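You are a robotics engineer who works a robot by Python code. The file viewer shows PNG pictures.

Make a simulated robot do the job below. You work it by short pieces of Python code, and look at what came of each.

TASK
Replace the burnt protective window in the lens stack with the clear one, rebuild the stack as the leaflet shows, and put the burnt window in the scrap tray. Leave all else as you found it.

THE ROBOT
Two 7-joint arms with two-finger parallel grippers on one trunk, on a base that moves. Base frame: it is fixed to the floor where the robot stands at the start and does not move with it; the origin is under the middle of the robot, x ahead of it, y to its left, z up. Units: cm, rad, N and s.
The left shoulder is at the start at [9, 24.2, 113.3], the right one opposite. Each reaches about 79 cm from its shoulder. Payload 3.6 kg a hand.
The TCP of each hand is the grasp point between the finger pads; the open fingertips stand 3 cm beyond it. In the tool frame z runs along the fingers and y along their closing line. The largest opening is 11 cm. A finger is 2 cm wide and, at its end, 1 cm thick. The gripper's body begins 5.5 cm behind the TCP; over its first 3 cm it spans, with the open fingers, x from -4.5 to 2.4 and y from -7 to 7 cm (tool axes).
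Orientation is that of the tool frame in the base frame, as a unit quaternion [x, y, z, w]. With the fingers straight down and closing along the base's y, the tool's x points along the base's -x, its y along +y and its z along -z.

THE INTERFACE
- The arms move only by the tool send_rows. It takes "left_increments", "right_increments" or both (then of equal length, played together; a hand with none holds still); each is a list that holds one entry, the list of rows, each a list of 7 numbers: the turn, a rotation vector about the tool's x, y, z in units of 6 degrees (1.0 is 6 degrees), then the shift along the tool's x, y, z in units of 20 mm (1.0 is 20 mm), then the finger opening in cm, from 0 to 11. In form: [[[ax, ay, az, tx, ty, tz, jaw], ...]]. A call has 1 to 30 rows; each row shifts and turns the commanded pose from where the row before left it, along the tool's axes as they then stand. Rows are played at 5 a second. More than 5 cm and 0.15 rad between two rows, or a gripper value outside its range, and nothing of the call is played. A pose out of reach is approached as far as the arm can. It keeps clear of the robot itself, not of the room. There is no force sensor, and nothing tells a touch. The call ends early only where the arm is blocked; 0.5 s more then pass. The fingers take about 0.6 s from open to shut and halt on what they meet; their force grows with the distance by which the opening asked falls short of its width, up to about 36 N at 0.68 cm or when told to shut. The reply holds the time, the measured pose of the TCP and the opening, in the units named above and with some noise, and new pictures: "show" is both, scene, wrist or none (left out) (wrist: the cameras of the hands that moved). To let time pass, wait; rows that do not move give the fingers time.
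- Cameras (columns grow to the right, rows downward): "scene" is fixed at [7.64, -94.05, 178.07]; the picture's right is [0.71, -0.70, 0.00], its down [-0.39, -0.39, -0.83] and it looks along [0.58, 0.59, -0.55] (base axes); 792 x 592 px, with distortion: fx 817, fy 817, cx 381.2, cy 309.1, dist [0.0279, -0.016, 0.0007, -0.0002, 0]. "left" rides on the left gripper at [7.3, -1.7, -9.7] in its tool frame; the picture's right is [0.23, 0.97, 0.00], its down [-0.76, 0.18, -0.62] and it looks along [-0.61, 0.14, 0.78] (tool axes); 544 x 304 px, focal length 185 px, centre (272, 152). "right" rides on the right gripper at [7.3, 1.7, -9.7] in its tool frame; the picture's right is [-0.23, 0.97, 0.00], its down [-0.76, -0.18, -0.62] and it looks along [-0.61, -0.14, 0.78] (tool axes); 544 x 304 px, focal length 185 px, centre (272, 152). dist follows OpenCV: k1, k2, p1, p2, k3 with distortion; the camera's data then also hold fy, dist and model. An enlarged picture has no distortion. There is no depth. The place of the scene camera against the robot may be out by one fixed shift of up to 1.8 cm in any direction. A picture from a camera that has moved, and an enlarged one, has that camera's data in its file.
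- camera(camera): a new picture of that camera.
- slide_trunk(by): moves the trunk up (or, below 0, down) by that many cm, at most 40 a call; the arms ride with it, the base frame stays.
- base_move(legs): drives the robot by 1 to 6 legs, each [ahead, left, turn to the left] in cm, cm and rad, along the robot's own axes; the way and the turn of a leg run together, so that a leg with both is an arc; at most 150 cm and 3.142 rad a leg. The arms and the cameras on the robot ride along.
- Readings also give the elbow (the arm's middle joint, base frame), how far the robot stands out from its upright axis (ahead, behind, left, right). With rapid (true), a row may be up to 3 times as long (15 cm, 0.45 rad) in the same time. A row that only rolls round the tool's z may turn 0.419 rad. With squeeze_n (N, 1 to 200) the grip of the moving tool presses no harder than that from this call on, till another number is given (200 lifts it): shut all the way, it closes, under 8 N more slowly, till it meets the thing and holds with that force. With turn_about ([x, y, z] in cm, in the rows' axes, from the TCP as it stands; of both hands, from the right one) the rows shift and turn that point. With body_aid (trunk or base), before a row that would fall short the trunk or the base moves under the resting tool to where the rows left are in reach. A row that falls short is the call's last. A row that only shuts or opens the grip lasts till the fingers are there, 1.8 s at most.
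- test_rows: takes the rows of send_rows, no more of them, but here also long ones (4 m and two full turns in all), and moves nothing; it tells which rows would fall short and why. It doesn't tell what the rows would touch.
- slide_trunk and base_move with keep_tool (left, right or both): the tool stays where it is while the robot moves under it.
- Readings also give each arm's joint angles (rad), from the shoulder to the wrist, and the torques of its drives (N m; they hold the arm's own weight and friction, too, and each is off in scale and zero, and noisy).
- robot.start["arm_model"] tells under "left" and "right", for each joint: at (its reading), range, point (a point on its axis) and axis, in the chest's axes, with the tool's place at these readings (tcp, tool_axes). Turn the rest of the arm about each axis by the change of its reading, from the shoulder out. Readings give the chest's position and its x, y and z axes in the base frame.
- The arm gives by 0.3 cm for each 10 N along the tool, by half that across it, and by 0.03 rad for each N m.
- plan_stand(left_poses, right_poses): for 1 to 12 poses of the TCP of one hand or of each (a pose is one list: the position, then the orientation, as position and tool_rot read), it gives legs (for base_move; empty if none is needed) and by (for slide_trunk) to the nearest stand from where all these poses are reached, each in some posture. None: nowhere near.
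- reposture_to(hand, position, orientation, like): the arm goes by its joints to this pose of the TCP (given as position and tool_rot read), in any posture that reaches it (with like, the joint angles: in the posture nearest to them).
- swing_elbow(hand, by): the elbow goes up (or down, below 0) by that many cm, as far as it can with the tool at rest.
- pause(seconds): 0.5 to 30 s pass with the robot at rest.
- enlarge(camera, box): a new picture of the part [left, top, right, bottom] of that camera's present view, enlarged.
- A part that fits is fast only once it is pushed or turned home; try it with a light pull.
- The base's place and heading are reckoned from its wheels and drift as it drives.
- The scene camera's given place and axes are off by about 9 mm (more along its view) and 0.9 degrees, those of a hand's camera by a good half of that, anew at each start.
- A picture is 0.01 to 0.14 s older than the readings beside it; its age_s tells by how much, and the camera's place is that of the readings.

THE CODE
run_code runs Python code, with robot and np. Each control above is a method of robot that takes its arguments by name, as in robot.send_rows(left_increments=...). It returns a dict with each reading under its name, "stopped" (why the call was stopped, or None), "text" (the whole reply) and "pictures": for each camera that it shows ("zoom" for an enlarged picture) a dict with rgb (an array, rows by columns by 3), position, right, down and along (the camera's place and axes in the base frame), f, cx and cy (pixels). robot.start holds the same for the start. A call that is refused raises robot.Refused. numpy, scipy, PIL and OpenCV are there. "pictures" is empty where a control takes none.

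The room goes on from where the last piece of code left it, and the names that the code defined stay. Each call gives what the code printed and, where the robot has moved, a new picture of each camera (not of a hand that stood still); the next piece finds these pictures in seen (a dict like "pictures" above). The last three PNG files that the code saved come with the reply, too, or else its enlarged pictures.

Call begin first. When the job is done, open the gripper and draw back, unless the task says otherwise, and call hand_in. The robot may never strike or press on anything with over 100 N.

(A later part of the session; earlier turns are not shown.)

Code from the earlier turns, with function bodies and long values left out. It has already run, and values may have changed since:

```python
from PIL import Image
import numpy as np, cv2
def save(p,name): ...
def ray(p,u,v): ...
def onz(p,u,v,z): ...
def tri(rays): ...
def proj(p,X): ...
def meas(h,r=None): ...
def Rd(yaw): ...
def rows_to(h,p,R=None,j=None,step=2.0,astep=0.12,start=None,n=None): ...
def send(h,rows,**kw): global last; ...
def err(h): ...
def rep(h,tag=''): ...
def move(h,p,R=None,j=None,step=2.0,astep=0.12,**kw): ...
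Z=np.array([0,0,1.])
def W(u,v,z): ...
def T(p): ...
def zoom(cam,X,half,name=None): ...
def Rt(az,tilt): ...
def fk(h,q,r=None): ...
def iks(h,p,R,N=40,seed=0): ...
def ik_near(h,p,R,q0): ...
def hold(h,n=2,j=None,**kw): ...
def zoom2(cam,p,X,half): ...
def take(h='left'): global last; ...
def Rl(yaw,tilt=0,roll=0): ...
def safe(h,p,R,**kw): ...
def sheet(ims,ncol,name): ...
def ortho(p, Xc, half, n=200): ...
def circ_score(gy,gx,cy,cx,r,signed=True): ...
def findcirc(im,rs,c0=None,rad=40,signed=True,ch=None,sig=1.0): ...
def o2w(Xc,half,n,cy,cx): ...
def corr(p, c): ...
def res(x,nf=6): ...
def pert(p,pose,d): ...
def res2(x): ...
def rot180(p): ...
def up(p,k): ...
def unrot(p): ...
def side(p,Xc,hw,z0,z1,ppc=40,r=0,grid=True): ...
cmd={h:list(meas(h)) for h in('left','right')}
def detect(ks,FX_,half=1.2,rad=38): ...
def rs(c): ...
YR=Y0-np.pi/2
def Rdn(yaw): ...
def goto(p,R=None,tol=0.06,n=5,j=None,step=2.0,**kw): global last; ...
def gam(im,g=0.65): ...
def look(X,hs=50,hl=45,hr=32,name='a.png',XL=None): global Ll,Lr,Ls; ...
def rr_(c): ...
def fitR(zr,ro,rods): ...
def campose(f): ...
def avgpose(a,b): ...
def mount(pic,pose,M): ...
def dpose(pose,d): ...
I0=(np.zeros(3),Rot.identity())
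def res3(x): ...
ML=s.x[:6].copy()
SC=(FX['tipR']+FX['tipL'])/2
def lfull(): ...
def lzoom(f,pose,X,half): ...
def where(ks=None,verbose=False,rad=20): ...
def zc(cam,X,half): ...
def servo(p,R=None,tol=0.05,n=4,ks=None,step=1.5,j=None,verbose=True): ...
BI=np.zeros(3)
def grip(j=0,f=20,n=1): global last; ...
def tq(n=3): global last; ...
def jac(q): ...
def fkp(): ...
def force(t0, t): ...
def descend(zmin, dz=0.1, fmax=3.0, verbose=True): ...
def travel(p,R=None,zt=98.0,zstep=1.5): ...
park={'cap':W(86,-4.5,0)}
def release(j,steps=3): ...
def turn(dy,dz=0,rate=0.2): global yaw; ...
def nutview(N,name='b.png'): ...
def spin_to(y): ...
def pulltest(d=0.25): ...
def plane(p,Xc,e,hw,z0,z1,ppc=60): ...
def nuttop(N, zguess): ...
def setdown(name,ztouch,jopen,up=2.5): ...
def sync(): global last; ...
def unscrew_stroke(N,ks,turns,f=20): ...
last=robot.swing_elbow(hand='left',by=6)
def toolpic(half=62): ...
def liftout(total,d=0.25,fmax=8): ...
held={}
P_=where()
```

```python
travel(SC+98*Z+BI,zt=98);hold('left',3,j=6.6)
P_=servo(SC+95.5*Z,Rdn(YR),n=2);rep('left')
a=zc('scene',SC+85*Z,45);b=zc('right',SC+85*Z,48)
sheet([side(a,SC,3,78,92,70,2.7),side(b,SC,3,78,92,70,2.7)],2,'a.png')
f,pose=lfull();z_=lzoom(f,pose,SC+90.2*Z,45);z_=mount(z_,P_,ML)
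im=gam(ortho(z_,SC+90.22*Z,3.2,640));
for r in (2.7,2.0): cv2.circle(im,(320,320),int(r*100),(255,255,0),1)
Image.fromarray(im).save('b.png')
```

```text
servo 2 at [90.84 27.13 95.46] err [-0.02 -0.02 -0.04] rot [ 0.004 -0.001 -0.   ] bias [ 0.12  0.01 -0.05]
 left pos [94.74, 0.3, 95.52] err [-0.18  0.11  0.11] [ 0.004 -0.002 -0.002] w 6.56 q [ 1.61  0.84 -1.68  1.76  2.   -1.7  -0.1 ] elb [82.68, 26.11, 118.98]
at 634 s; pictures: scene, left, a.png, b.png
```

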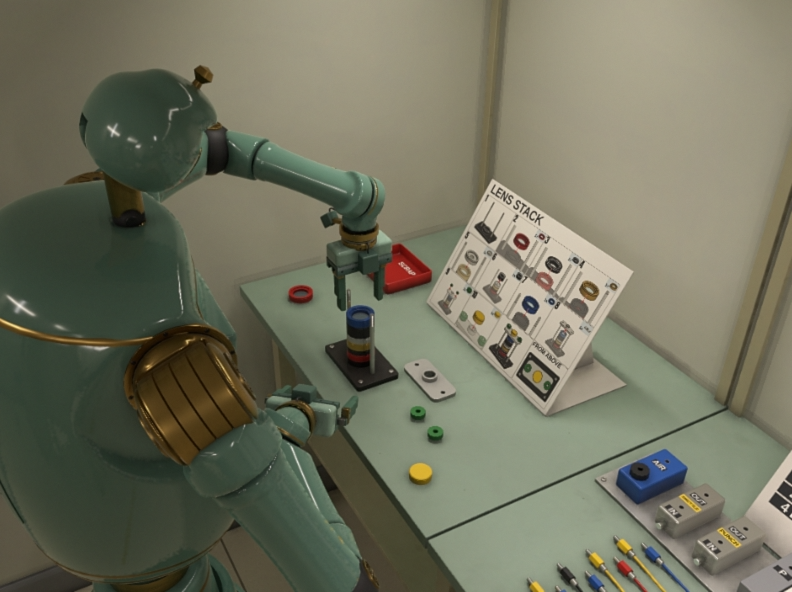

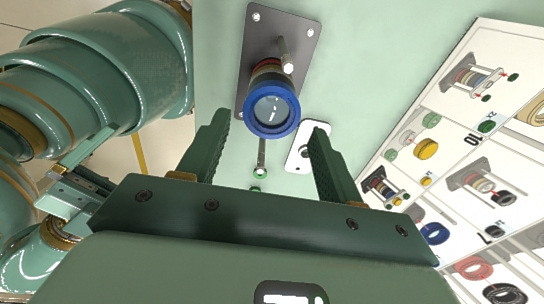

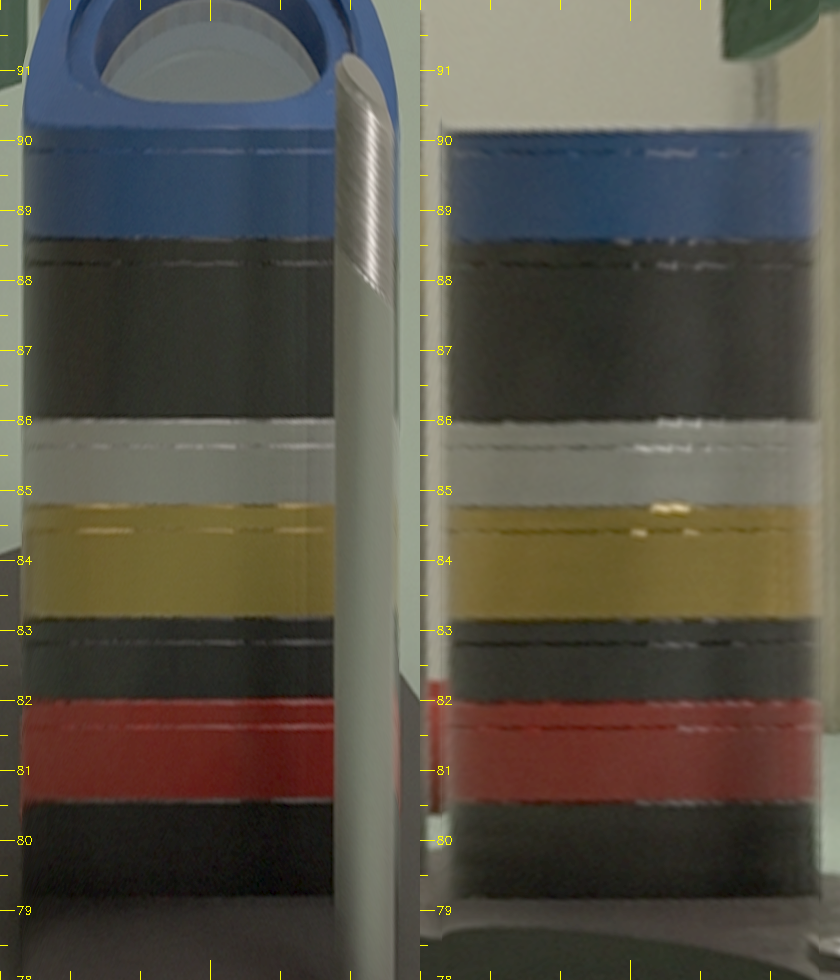

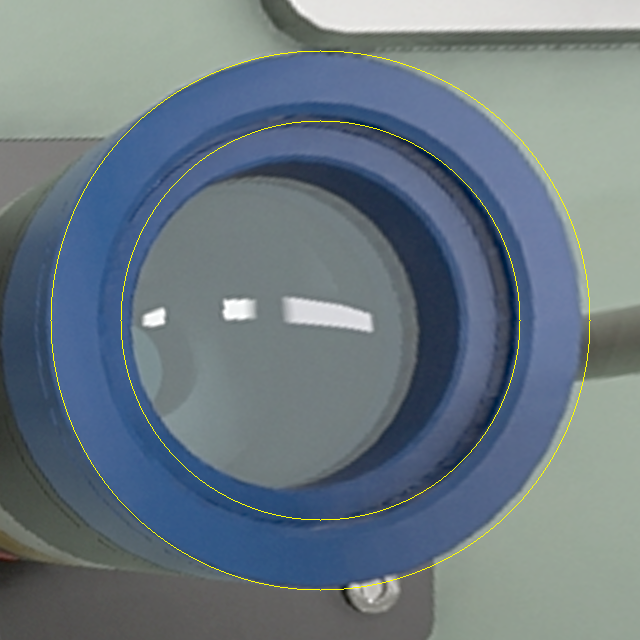

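```python
YQ=YR-0.6
ZB=dict(blue=88.6,tall=86.02,grey=84.78,gold=83.17,thin=82.0,burnt=80.56);ZT=dict(blue=90.2,tall=88.6,grey=86.02,gold=84.78,thin=83.17,burnt=82.0)
ZB['new']=ZB['burnt'];ZT['new']=ZT['burnt']
move('left',SC+96.5*Z+BI);move('left',SC+96.5*Z+BI,Rdn(YQ));yaw=YQ
P_=servo(SC+(ZB['blue']+3.3)*Z,Rdn(YQ),step=0.8,n=3);where(verbose=True)
look(SC+93*Z,hs=50,hl=60,hr=45,XL=SC+90*Z,name='a.png')
# draw the stated body box and a guess of its side box
im=gam(Ls['rgb']).copy()
def box(im,pic,pose,lo,hi,col):
    for a_ in range(3):
        for s1 in(0,1):
            for s2 in(0,1):
                q=np.zeros((2,3));o=[k for k in range(3) if k!=a_];q[:,a_]=[lo[a_],hi[a_]];q[:,o[0]]=(lo,hi)[s1][o[0]];q[:,o[1]]=(lo,hi)[s2][o[1]]
                uv=proj(pic,pose[0]+pose[1].apply(q));cv2.line(im,tuple(map(int,uv[0])),tuple(map(int,uv[1])),col,1)
box(im,Ls,P_,[-4.5,-1.6,-10],[-2,1.6,-6.3],(255,255,0));box(im,Ls,P_,[-2,-5.3,-7.3],[2,5.3,-5.5],(255,0,0))
Image.fromarray(im).save('b.png')
```

```text
servo 0 at [90.9  27.12 91.86] err [ 0.04 -0.02 -0.04] rot [ 0.003 -0.    -0.   ] bias [ 0.08  0.03 -0.01]
['FL', 'BR', 'BL'] [ 0.12   0.005 -0.031  0.    -0.     0.   ] [-0.   0.1  0.4 -0.7 -0.1  0.2]
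at 638 s; pictures: scene, left, a.png, b.png
```

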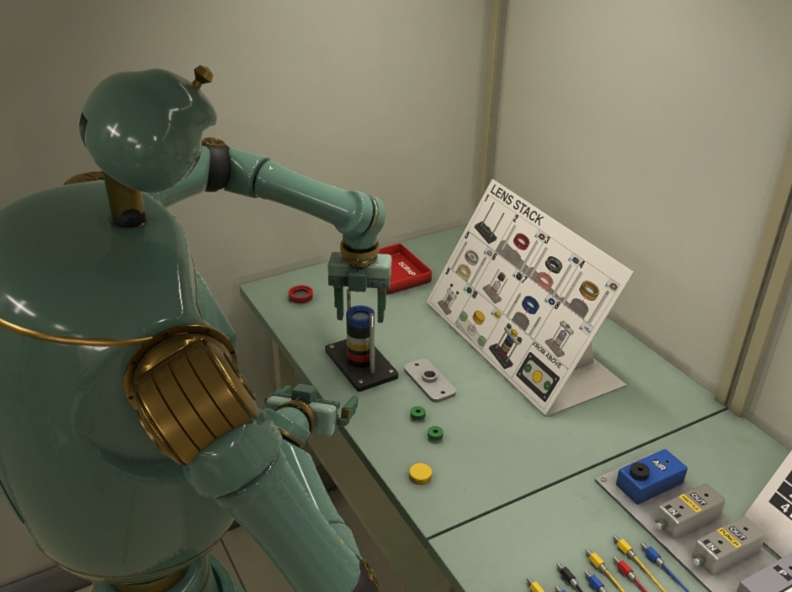

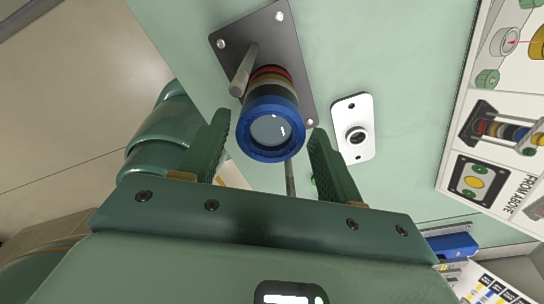

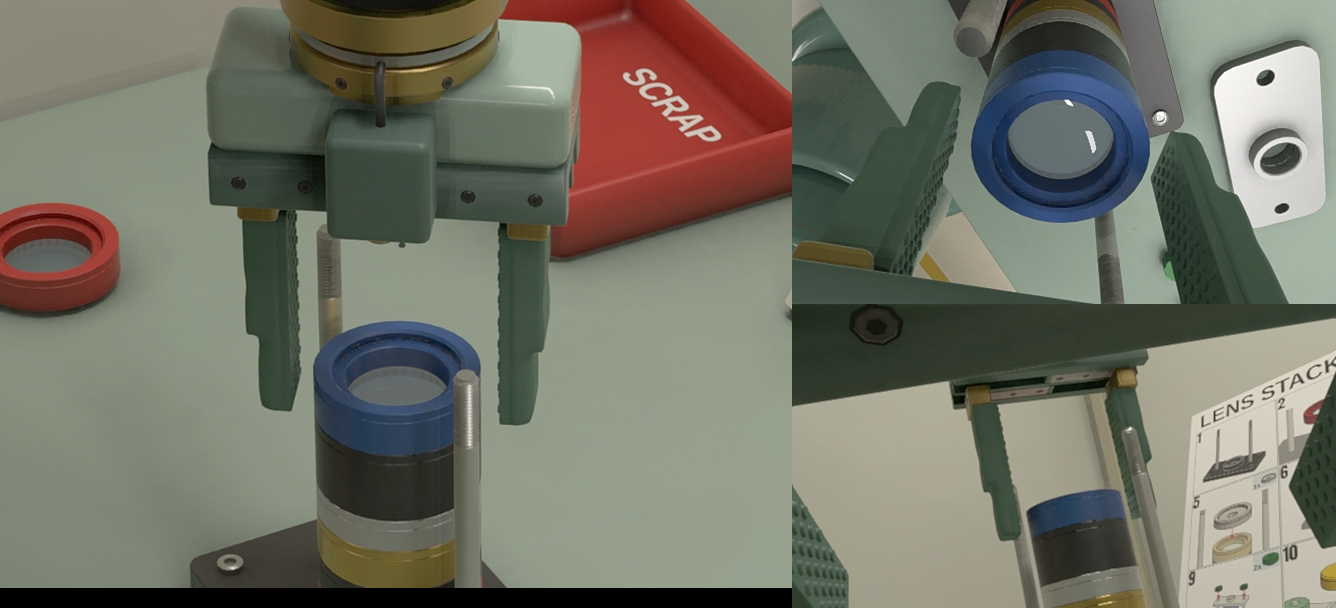

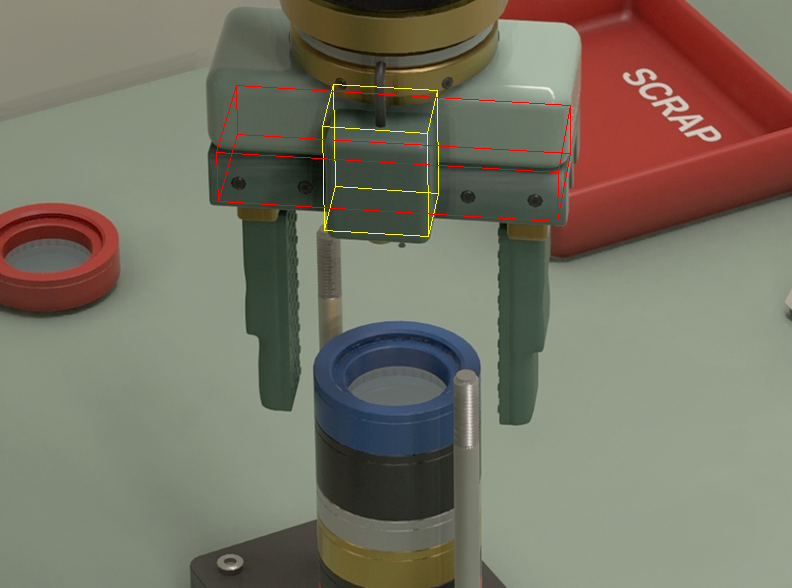

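```python
def pickring(name,f=18):
    w=grip(0,f);P_=where();held[name]=dict(pose=P_,pic=toolpic(45),w=w,dz=P_[0][2]-ZB[name])
    print(name,'w',w,'at',T(P_[0]))
    liftout(1.0)
pickring('blue')
look(SC+89*Z,hs=30,hl=50,hr=26,name='a.png')
move('left',cmd['left'][0]+2*Z,step=0.8);hold('left',2)
look(SC+90*Z,hs=30,hl=50,hr=26,name='b.png')
```

```text
blue w 5.35 at [90.92 27.16 91.84]
lift F [[-0.1, 0.1, -0.2, -0.0], [0.1, -0.2, -0.0, -0.1], [-0.6, 0.2, -0.3, -0.2]]
at 647 s; pictures: scene, left, a.png, b.png
```

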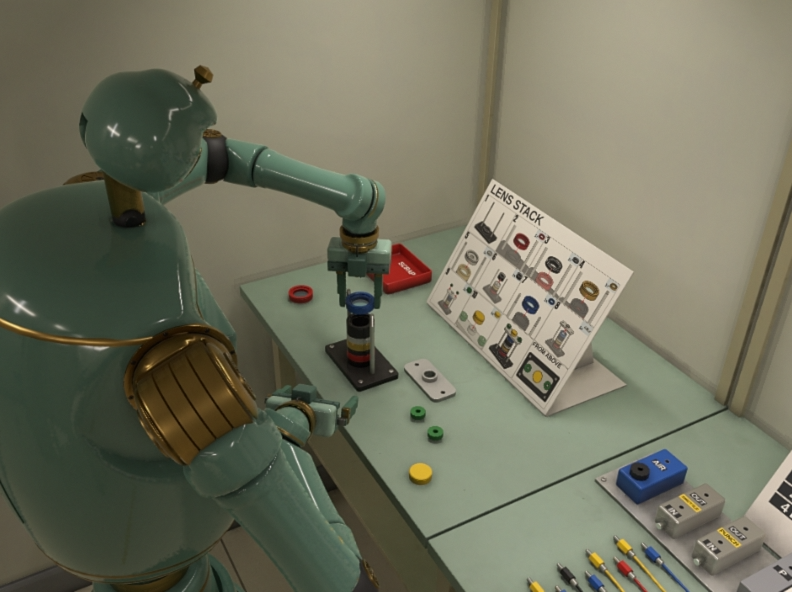

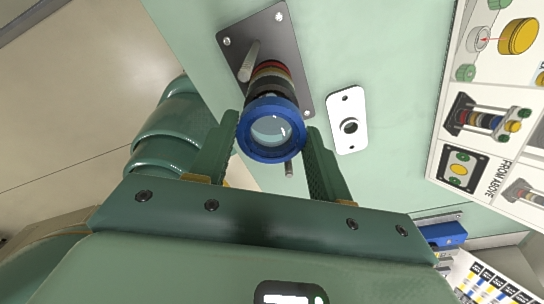

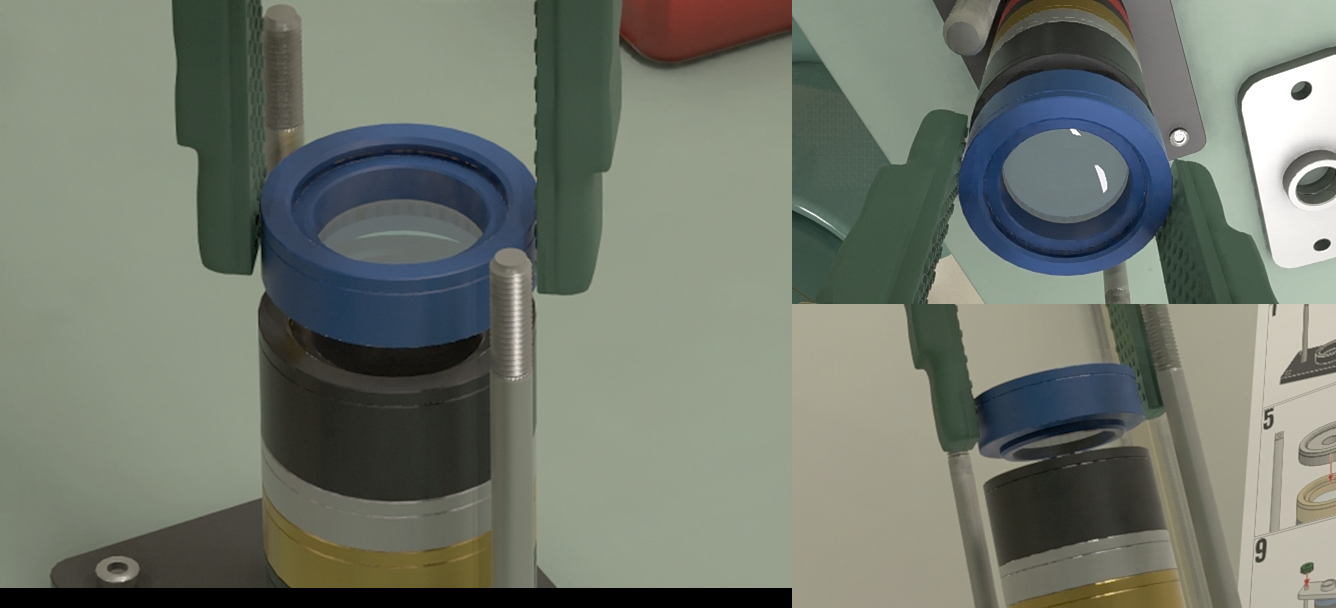

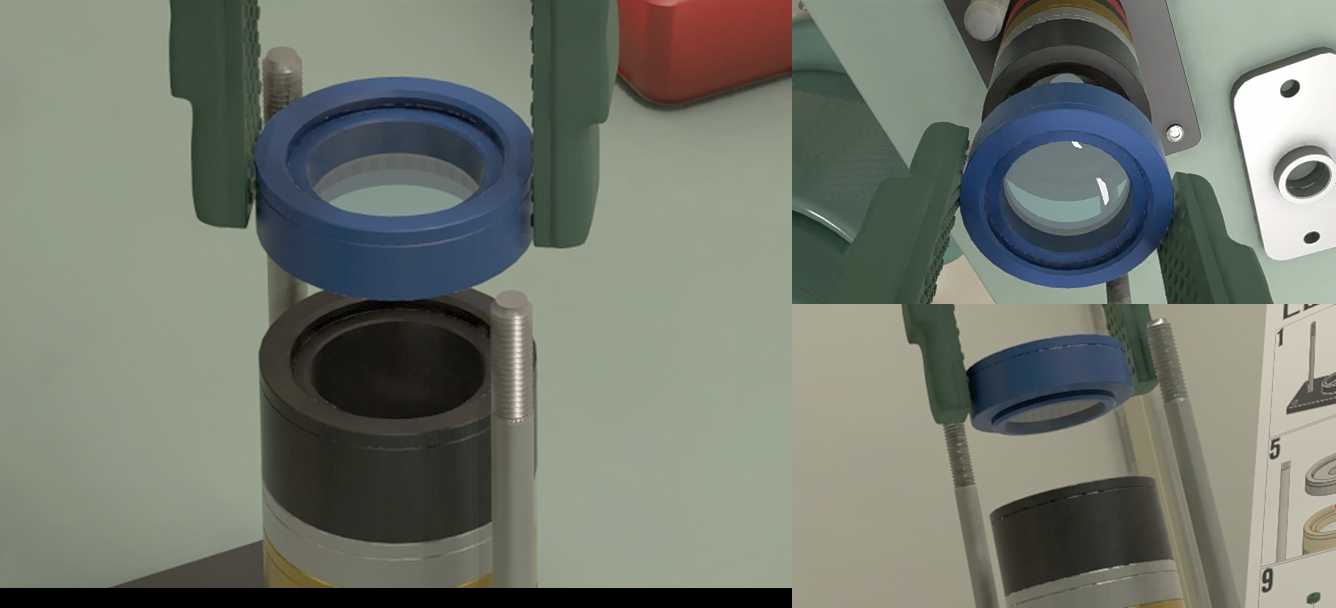

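```python
def parkring(name):
    c=cmd['left'][0];move('left',[c[0],c[1],98+BI[2]],step=1.2)
    move('left',cmd['left'][0],Rdn(YR))
    setdown(name,77.9+0.3+held[name]['dz'],6.4,up=3.2 if name=='tall' else 2.5);print(last['stands out'])
parkring('blue')
look(park['blue']+79*Z,hs=45,hl=60)
```

```text
left pos [106.83, 6.55, 81.88] err [ 0.02  0.09 -0.15] [-0.003 -0.002 -0.004] w 5.35 q [ 1.32  0.61 -1.57  0.9   1.87 -1.43 -0.83] elb [83.01, 19.49, 111.55]
81.84 lag -0.03 F [ 0.1  0.  -0.2]
81.74 lag 0.07 F [-0.   0.2  0. ]
81.64 lag 0.12 F [-0.3 -0.4 -0.2]
81.54 lag 0.17 F [-0.   0.1  0.1]
81.44 lag 0.25 F [-0.3 -0.   1.5]
[64.2, 31.5, 46.4, 38.2]
at 664 s; pictures: scene, left, a.png
```

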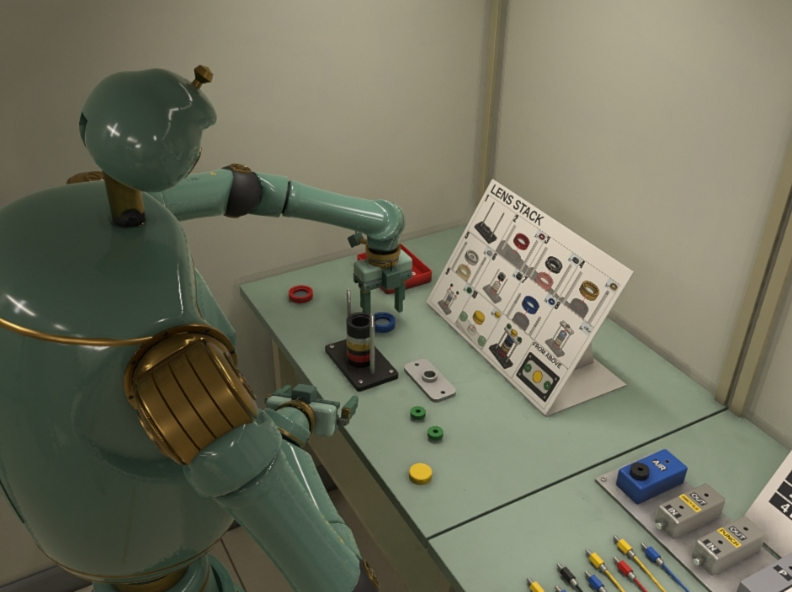

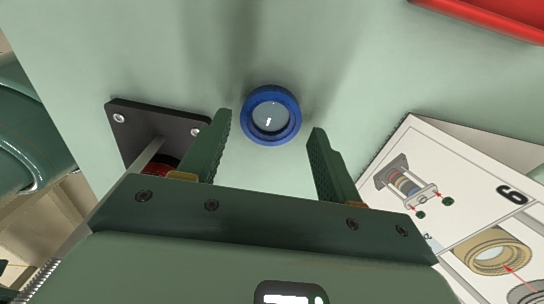

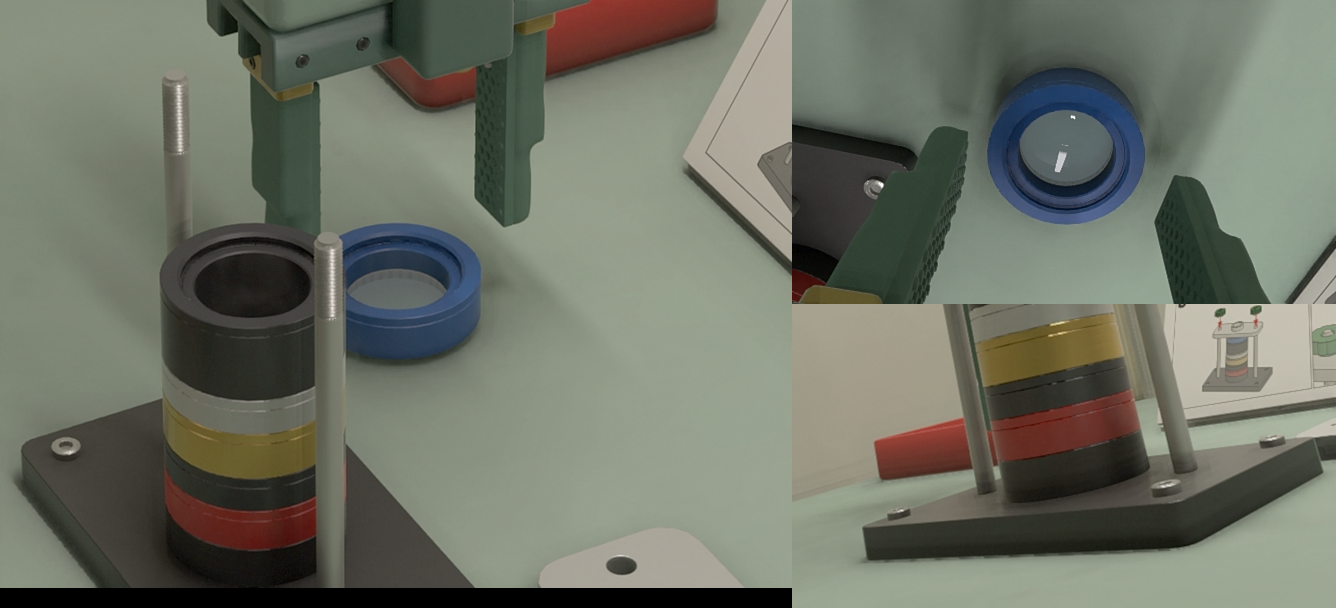

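```python
def descend(zmin,dz=0.1,fmax=2.5,verbose=True):
    p=cmd['left'][0].copy();move('left',p-dz*Z);t0=tq(3);lag0=fkp()[2]-cmd['left'][0][2];log=[];hit=False
    while cmd['left'][0][2]-BI[2]>zmin+1e-6:
        move('left',cmd['left'][0]-min(dz,cmd['left'][0][2]-BI[2]-zmin)*Z);t=tq(2);f=force(t0,t);lag=fkp()[2]-cmd['left'][0][2]-lag0
        log.append('%.2f lag %.2f F %s'%(cmd['left'][0][2]-BI[2],lag,np.round(f,1)))
        if f[2]>fmax or lag>0.35: hit=True;break
    if verbose: print(' | '.join(log if verbose==2 else log[-4:]))
    return hit
def over_stack(y=None):
    travel(SC+98*Z+BI,zt=98);move('left',cmd['left'][0],Rdn(YQ if y is None else y));hold('left',1)
def takering(name):
    over_stack();hold('left',2,j=6.6)
    z=ZB[name]+3.3
    servo(SC+max(z+1.5,88.3)*Z,Rdn(YQ),step=1.2,n=2)
    if cmd['left'][0][2]-BI[2]>z+1.6:
        if descend(z+0.6,0.3,fmax=3): raise RuntimeError('touched on the way down')
    servo(SC+z*Z,Rdn(YQ),step=0.5,n=3)
    pickring(name)
takering('tall');look(SC+87*Z,hs=30,hl=50,hr=26,name='a.png')
parkring('tall')
takering('grey');look(SC+85*Z,hs=30,hl=50,hr=26,name='b.png')
parkring('grey')
```

```text
servo 2 at [90.87 27.12 90.8 ] err [ 0.02 -0.03 -0.02] rot [ 0.001  0.002 -0.005] bias [-0.05 -0.05  0.13]
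servo 3 at [90.81 27.17 89.43] err [-0.05  0.02  0.11] rot [-0.     0.    -0.006] bias [ 0.06 -0.1   0.02]
tall w 5.32 at [90.85 27.15 89.41]
lift F [[0.1, -0.3, -0.3, -0.2], [-0.1, 0.0, 0.3, -0.0], [-0.6, 0.3, 0.3, -0.5]]
 left pos [103.15, 19.4, 82.37] err [ 0.13 -0.03  0.16] [ 0.004 -0.002 -0.001] w 5.32 q [ 1.3   0.98 -1.61  1.19  1.87 -1.35 -0.93] elb [78.78, 29.95, 113.18]
81.89 lag -0.06 F [ 0.  -0.   0.1] | 81.79 lag 0.00 F [-0.1  0.2  0.3] | 81.69 lag 0.05 F [ 0.4  0.  -0.7] | 81.59 lag 0.07 F [0.1 0.1 3. ]
[56.6, 31.5, 55.4, 38.2]
servo 1 at [90.86 27.09 89.53] err [ 0.   -0.05 -0.05] rot [ 0.003 -0.001 -0.001] bias [ 0.09  0.01 -0.09]
servo 1 at [90.84 27.14 88.09] err [-0.02 -0.01  0.01] rot [ 0.005 -0.001 -0.001] bias [ 0.1   0.07 -0.08]
grey w 5.34 at [90.87 27.2  88.05]
lift F [[-0.2, -0.3, -0.3, -0.2], [0.3, 0.1, -0.0, 0.0], [-0.3, 0.1, -0.2, -0.1]]
elbow near wall [48.7, 31.5, 60.4, 38.1]
Traceback (most recent call last):
  File "code54", line 22, in <module>
    parkring('grey')
    ~~~~~~~~^^^^^^^^
  File "code53", line 4, in parkring
    setdown(name,77.9+0.3+held[name]['dz'],6.4,up=3.2 if name=='tall' else 2.5);print(last['stands out'])
    ~~~~~~~^^^^^^^^^^^^^^^^^^^^^^^^^^^^^^^^^^^^^^^^^^^^^^^^^^^^^^^^^^^^^^^^^^^^
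  File "code44", line 4, in setdown
    travel(park[name]+(ztouch+0.6)*Z+BI);rep('left')
    ~~~~~~^^^^^^^^^^^^^^^^^^^^^^^^^^^^^^
  File "code34", line 26, in travel
    if last['stands out'][2]>60: print('elbow near wall',last['stands out']);raise RuntimeError('elbow')
                                                                             ^^^^^^^^^^^^^^^^^^^^^^^^^^^
RuntimeError: elbow
at 737 s; pictures: scene, left, a.png, b.png
```

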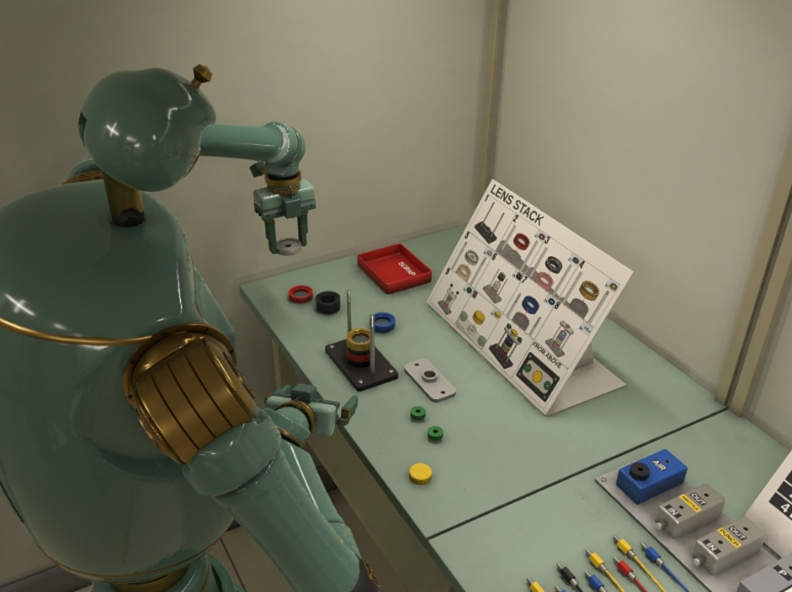

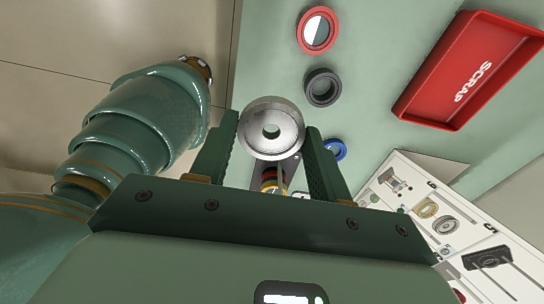

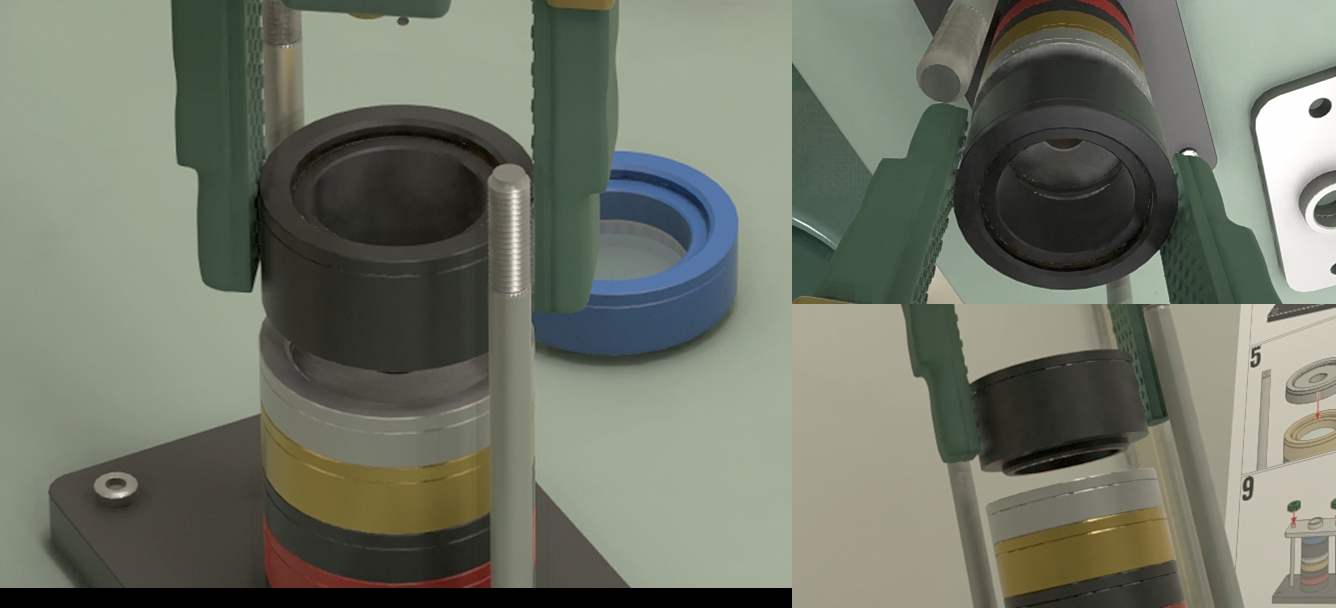

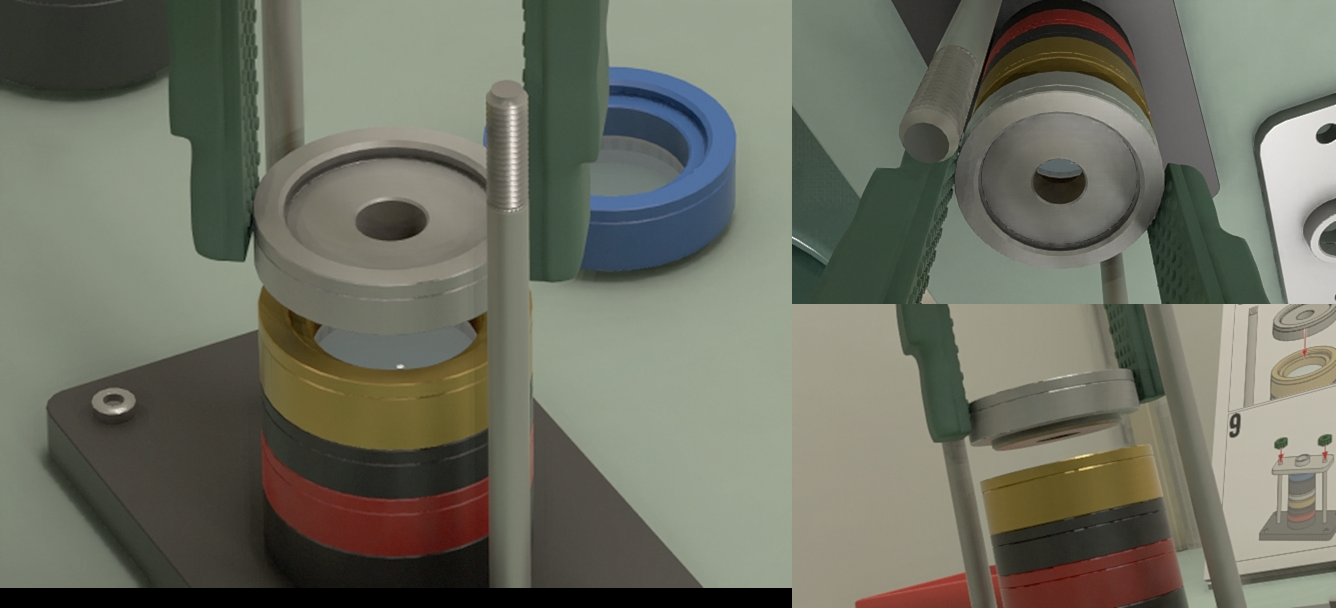

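```python
def travel(p,R=None,zt=98.0,zstep=1.5):
    p=np.array(p,float);c=cmd['left'][0].copy()
    if c[2]<zt-0.3: move('left',[c[0],c[1],zt],step=zstep)
    safe('left',np.array([p[0],p[1],max(zt,p[2])]),cmd['left'][1] if R is None else R,step=3.0)
    if last['stands out'][2]>62.5: print('elbow near wall',last['stands out']);raise RuntimeError('elbow')
    if p[2]<zt: safe('left',p,cmd['left'][1],step=2.0)
    hold('left',2)
setdown('grey',77.9+0.3+held['grey']['dz'],6.4);print(last['stands out'])
look(park['grey']+79*Z,hs=45,hl=60,name='a.png')
over_stack();hold('left',2,j=6.6)
servo(SC+88.3*Z,Rdn(YQ),step=1.2,n=2)
print(descend(86.5,0.2,fmax=2.5,verbose=2))
look(SC+90*Z,hs=45,hl=60,hr=40,name='b.png',XL=SC+85*Z)
```

```text
left pos [95.22, 21.99, 82.22] err [-0.02  0.07  0.23] [0.002 0.001 0.001] w 5.34 q [ 1.33  1.23 -1.75  1.58  1.76 -1.24 -0.8 ] elb [74.1, 35.33, 115.66]
81.77 lag -0.04 F [-0.4  0.3  1.3] | 81.67 lag -0.04 F [-0.5 -0.   1. ] | 81.57 lag -0.00 F [-0.6  0.4  0.3] | 81.47 lag 0.13 F [-1.3  0.5  2.9]
[48.4, 31.5, 59.2, 38.2]
servo 1 at [90.9  27.12 88.25] err [ 0.04 -0.02 -0.05] rot [ 0.001 -0.001 -0.   ] bias [-0.04  0.03  0.08]
87.85 lag 0.09 F [-0.1  0.1 -0.3] | 87.65 lag 0.00 F [-0.  -0.2 -0.6] | 87.45 lag 0.06 F [-0.1 -0.1 -0.4] | 87.25 lag 0.01 F [ 0.2  0.1 -0.6] | 87.05 lag 0.02 F [-0.2 -0.2 -0.3] | 86.85 lag 0.10 F [-0.   0.2  0.1] | 86.65 lag 0.01 F [ 0.3 -0.2 -0.2] | 86.50 lag 0.01 F [ 0.3 -0.1 -0.5]
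False
at 774 s; pictures: scene, left, a.png, b.png
```

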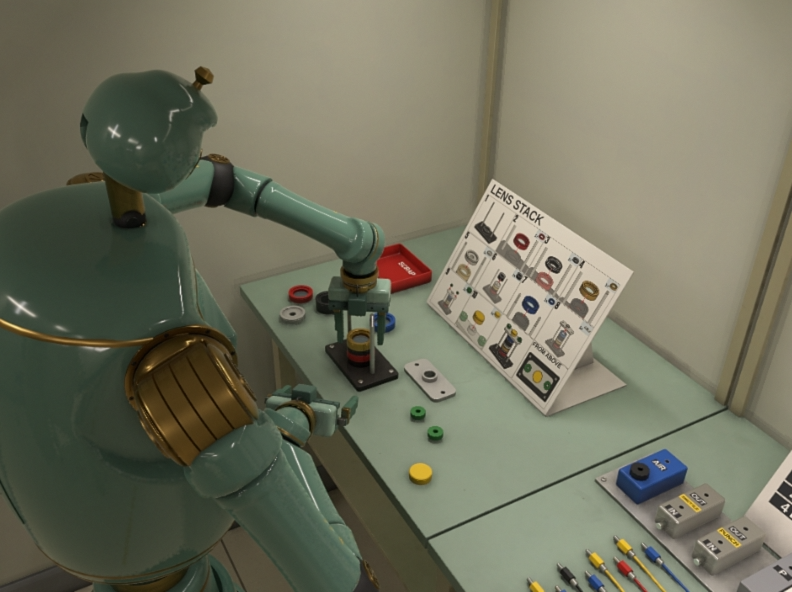

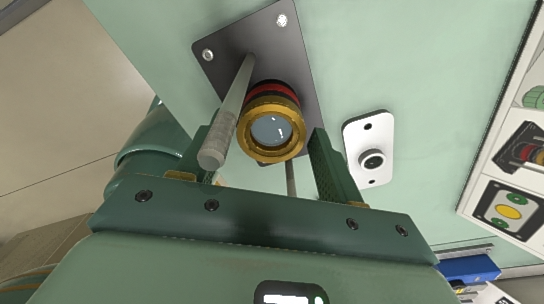

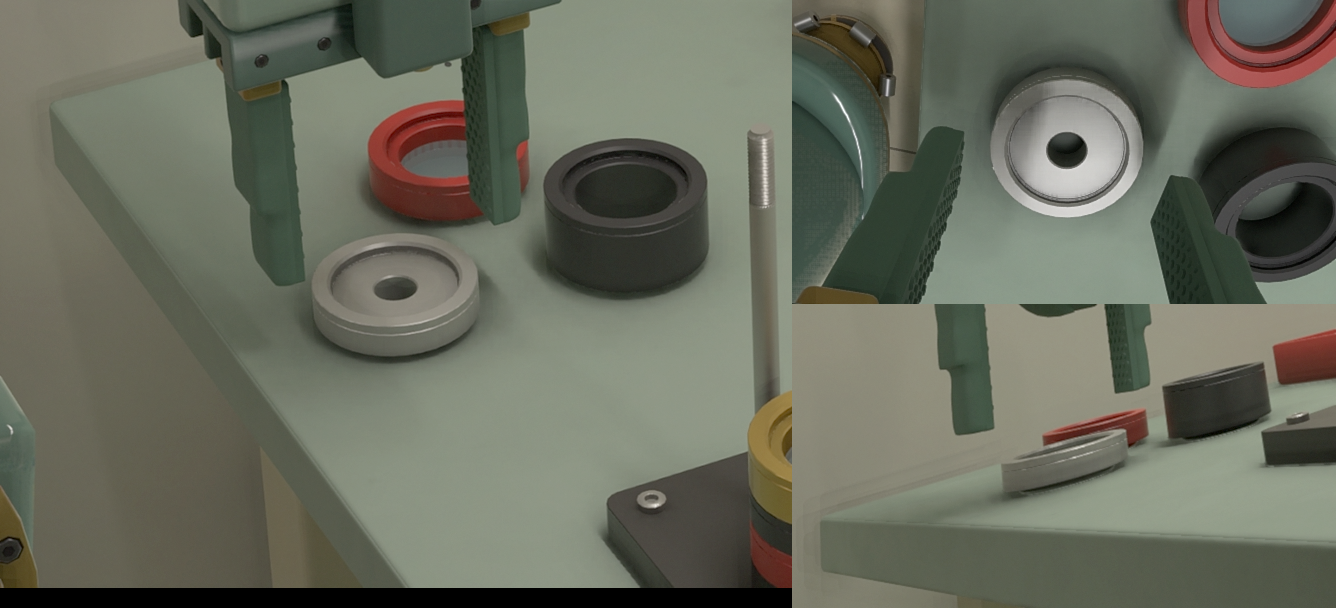

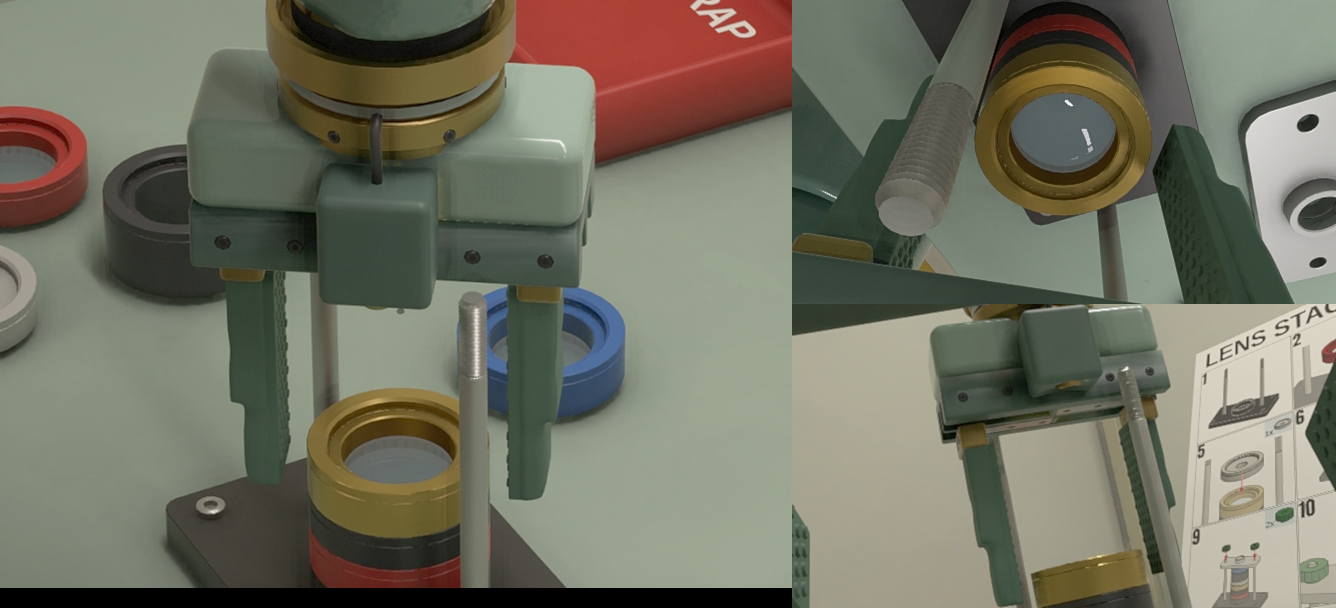

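```python
servo(SC+(ZB['gold']+3.3)*Z,Rdn(YQ),step=0.5,n=3);pickring('gold')
look(SC+84*Z,hs=30,hl=50,hr=26,name='a.png')
parkring('gold')
takering('thin');look(SC+83*Z,hs=30,hl=50,hr=26,name='b.png')
parkring('thin')
over_stack();hold('left',2,j=6.6)
look(SC+82*Z,hs=30,hl=30,hr=26,name='c.png')
```

```text
servo 1 at [90.86 27.2  86.44] err [ 0.    0.05 -0.03] rot [-0. -0. -0.] bias [-0.01 -0.12  0.01]
gold w 5.37 at [90.9  27.21 86.51]
lift F [[0.1, -0.2, 0.1, -0.2], [-0.3, 0.2, 0.1, -0.1], [0.1, 0.3, -0.0, 0.0]]
 left pos [101.29, 13.35, 82.2] err [0.19 0.14 0.05] [ 0.003  0.002 -0.005] w 5.37 q [ 1.3   0.92 -1.62  1.32  1.81 -1.38 -0.73] elb [79.7, 28.87, 113.28]
81.64 lag -0.01 F [ 0.3 -0.1  0.2] | 81.54 lag -0.02 F [ 0.3 -0.4 -0.2] | 81.44 lag 0.05 F [0.5 0.5 1.6] | 81.34 lag 0.07 F [-0.6  0.3  3.8]
[56.7, 31.5, 54.2, 38.2]
servo 1 at [90.87 27.18 88.32] err [0.02 0.03 0.02] rot [ 0.004 -0.002 -0.   ] bias [ 0.02 -0.1  -0.01]
86.52 lag -0.00 F [-0.2  0.1  0.4] | 86.22 lag -0.08 F [0.3 0.2 0. ] | 85.92 lag 0.02 F [ 0.6 -0.3 -0.6] | 85.90 lag 0.03 F [-0.2  0.4  1. ]
servo 1 at [90.88 27.16 85.28] err [ 0.03  0.01 -0.02] rot [ 0.006 -0.002  0.   ] bias [-0.1  -0.07 -0.09]
thin w 5.34 at [90.82 27.13 85.26]
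lift F [[-0.0, -0.0, -0.2, -0.2], [0.5, 0.4, 0.4, 0.4], [-0.1, -0.5, 0.4, -0.1]]
 left pos [93.07, 15.54, 81.71] err [-0.1  -0.07 -0.26] [ 0.001 -0.004 -0.002] w 5.34 q [ 1.31  1.14 -1.74  1.71  1.66 -1.27 -0.55] elb [75.7, 34.1, 114.84]
81.86 lag 0.00 F [-0.  -0.1 -0.3] | 81.76 lag 0.05 F [0.1 0.8 1.5] | 81.66 lag 0.18 F [ 0.6 -0.7  1. ] | 81.56 lag 0.24 F [-1.   0.2  6.4]
[48.4, 31.5, 58.6, 38.2]
at 863 s; pictures: scene, left, a.png, b.png, c.png
```

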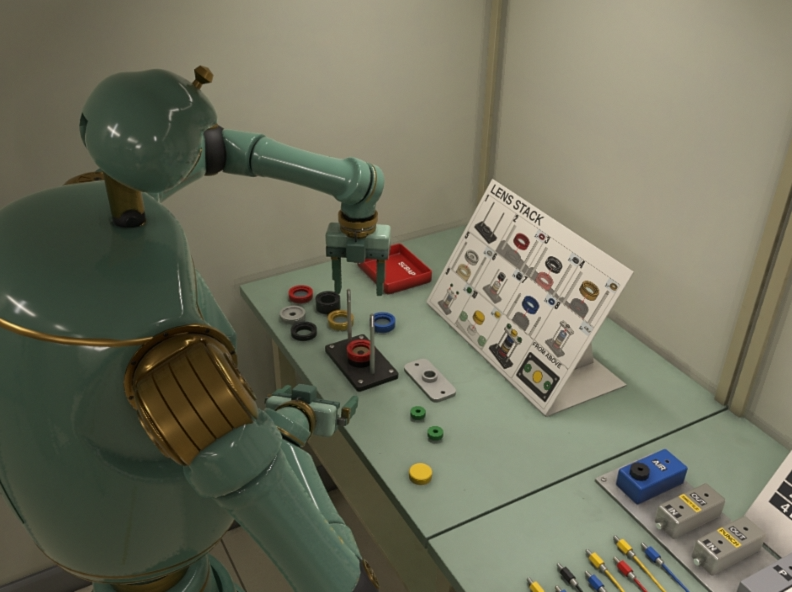

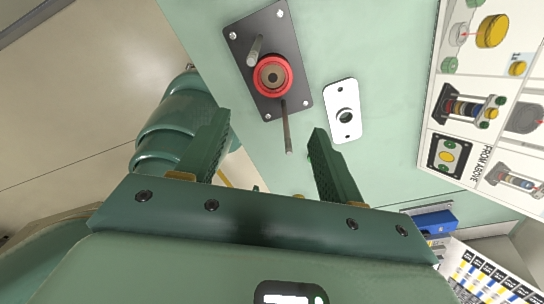

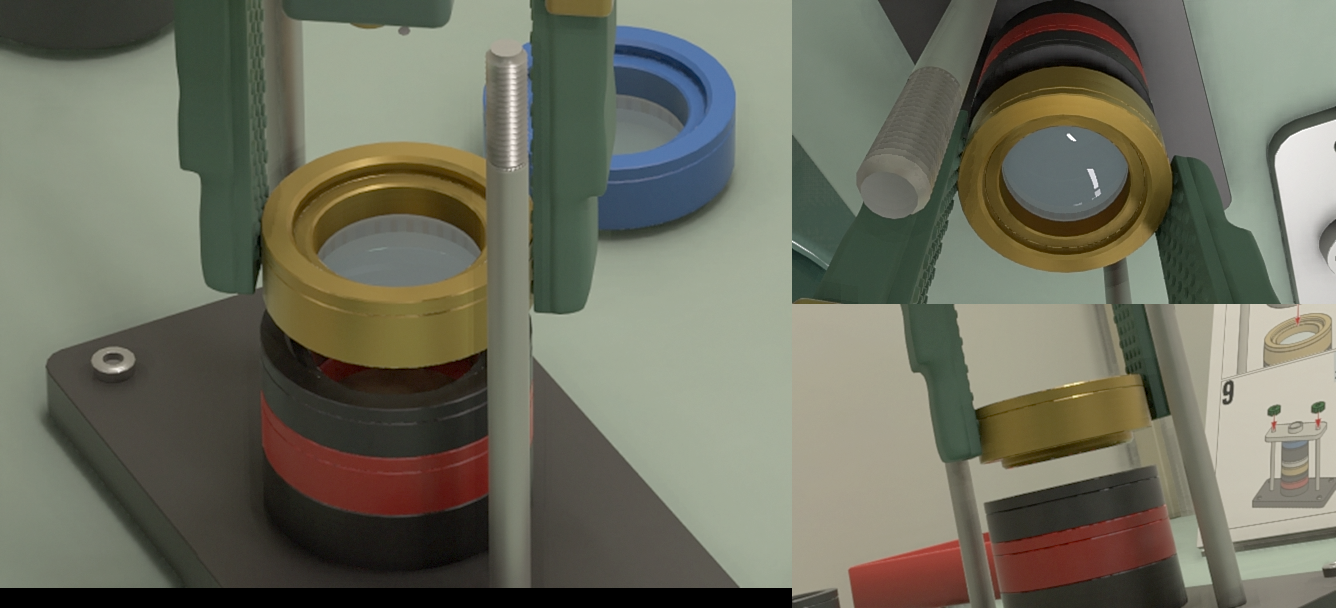

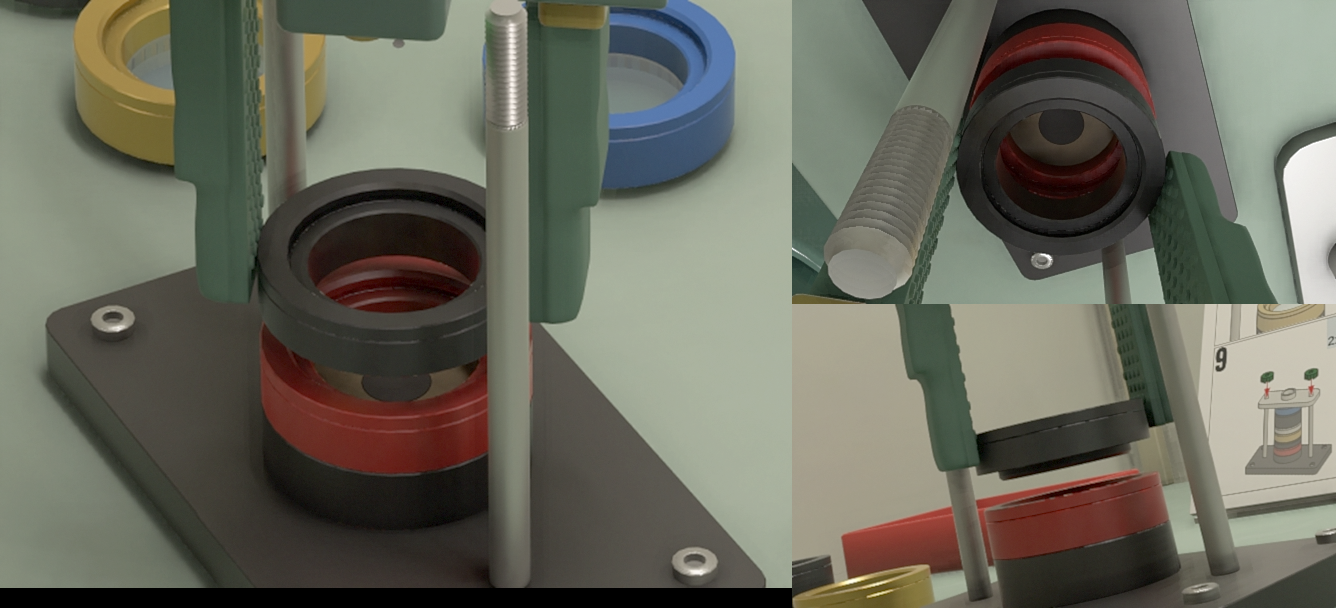

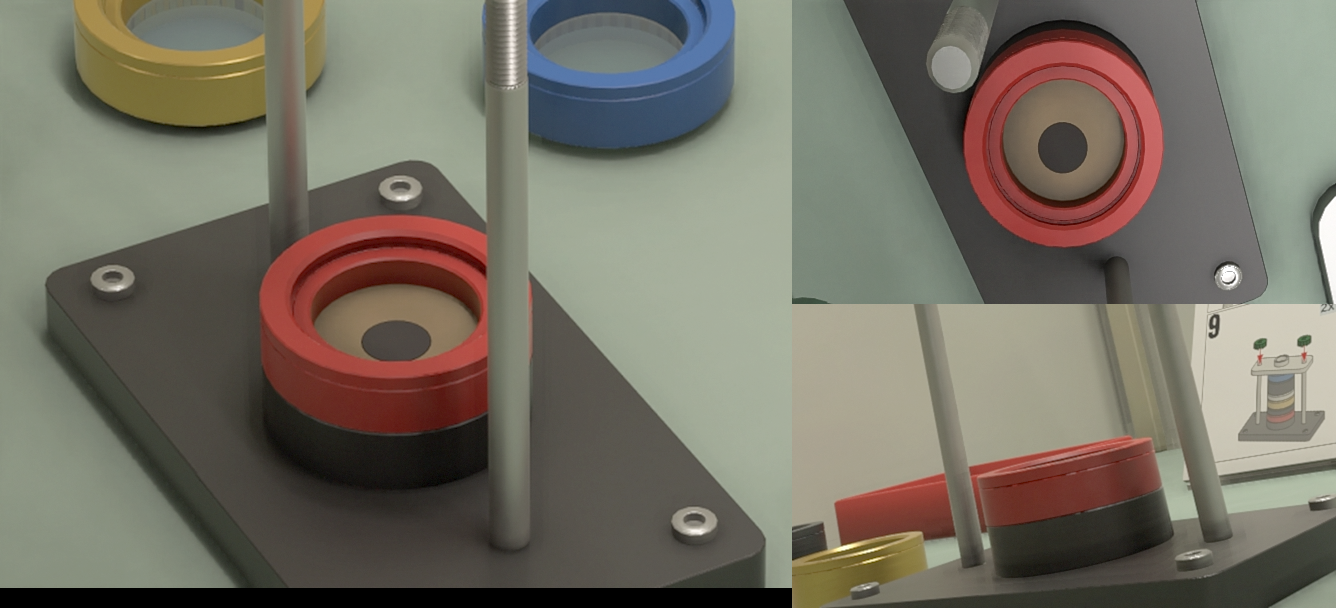

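```python
takering('burnt');look(SC+82*Z,hs=30,hl=50,hr=26,name='a.png')
parkring('burnt')
look(park['burnt']+79*Z,hs=45,hl=60,name='b.png')
over_stack();P_=servo(SC+94*Z,Rdn(YQ),n=1)
look(SC+80.5*Z,hs=30,hl=30,hr=26,name='c.png')
```

```text
servo 2 at [90.83 27.1  88.3 ] err [-0.03 -0.05 -0.  ] rot [0.003 0.002 0.002] bias [ 0.09  0.04 -0.02]
85.30 lag 0.01 F [-0.2 -0.4  0.7] | 85.00 lag -0.05 F [ 0.1 -0.7  0.2] | 84.70 lag 0.03 F [-0.6  0.1  0.2] | 84.46 lag 0.01 F [ 0.1 -0.4  0.3]
servo 1 at [90.85 27.14 83.86] err [-0.   -0.01  0.  ] rot [0.003 0.001 0.001] bias [-0.03 -0.05  0.02]
burnt w 5.34 at [90.85 27.12 83.86]
lift F [[-0.5, -0.3, -0.5, -0.6], [1.0, 0.8, 0.9, 0.9], [0.9, 1.2, 1.4, 0.9]]
 left pos [83.0, -21.94, 82.19] err [-0.13  0.13  0.07] [ 0.002 -0.003 -0.002] w 5.34 q [ 1.36  0.15 -1.8   1.45  1.7  -1.51  0.27] elb [83.14, 5.41, 110.36]
81.70 lag -0.01 F [-0.1  0.5 -0.1] | 81.60 lag -0.04 F [ 0.1 -0.4 -1.1] | 81.50 lag 0.05 F [-0.   0.7  0.7] | 81.40 lag 0.08 F [ 0.8 -0.1  3.4]
[49.4, 31.5, 32.7, 38.2]
servo 1 at [90.89 27.16 94.05] err [0.04 0.01 0.05] rot [ 0.005 -0.001  0.004] bias [ 0.13 -0.07 -0.1 ]
at 929 s; pictures: scene, left, a.png, b.png, c.png
```

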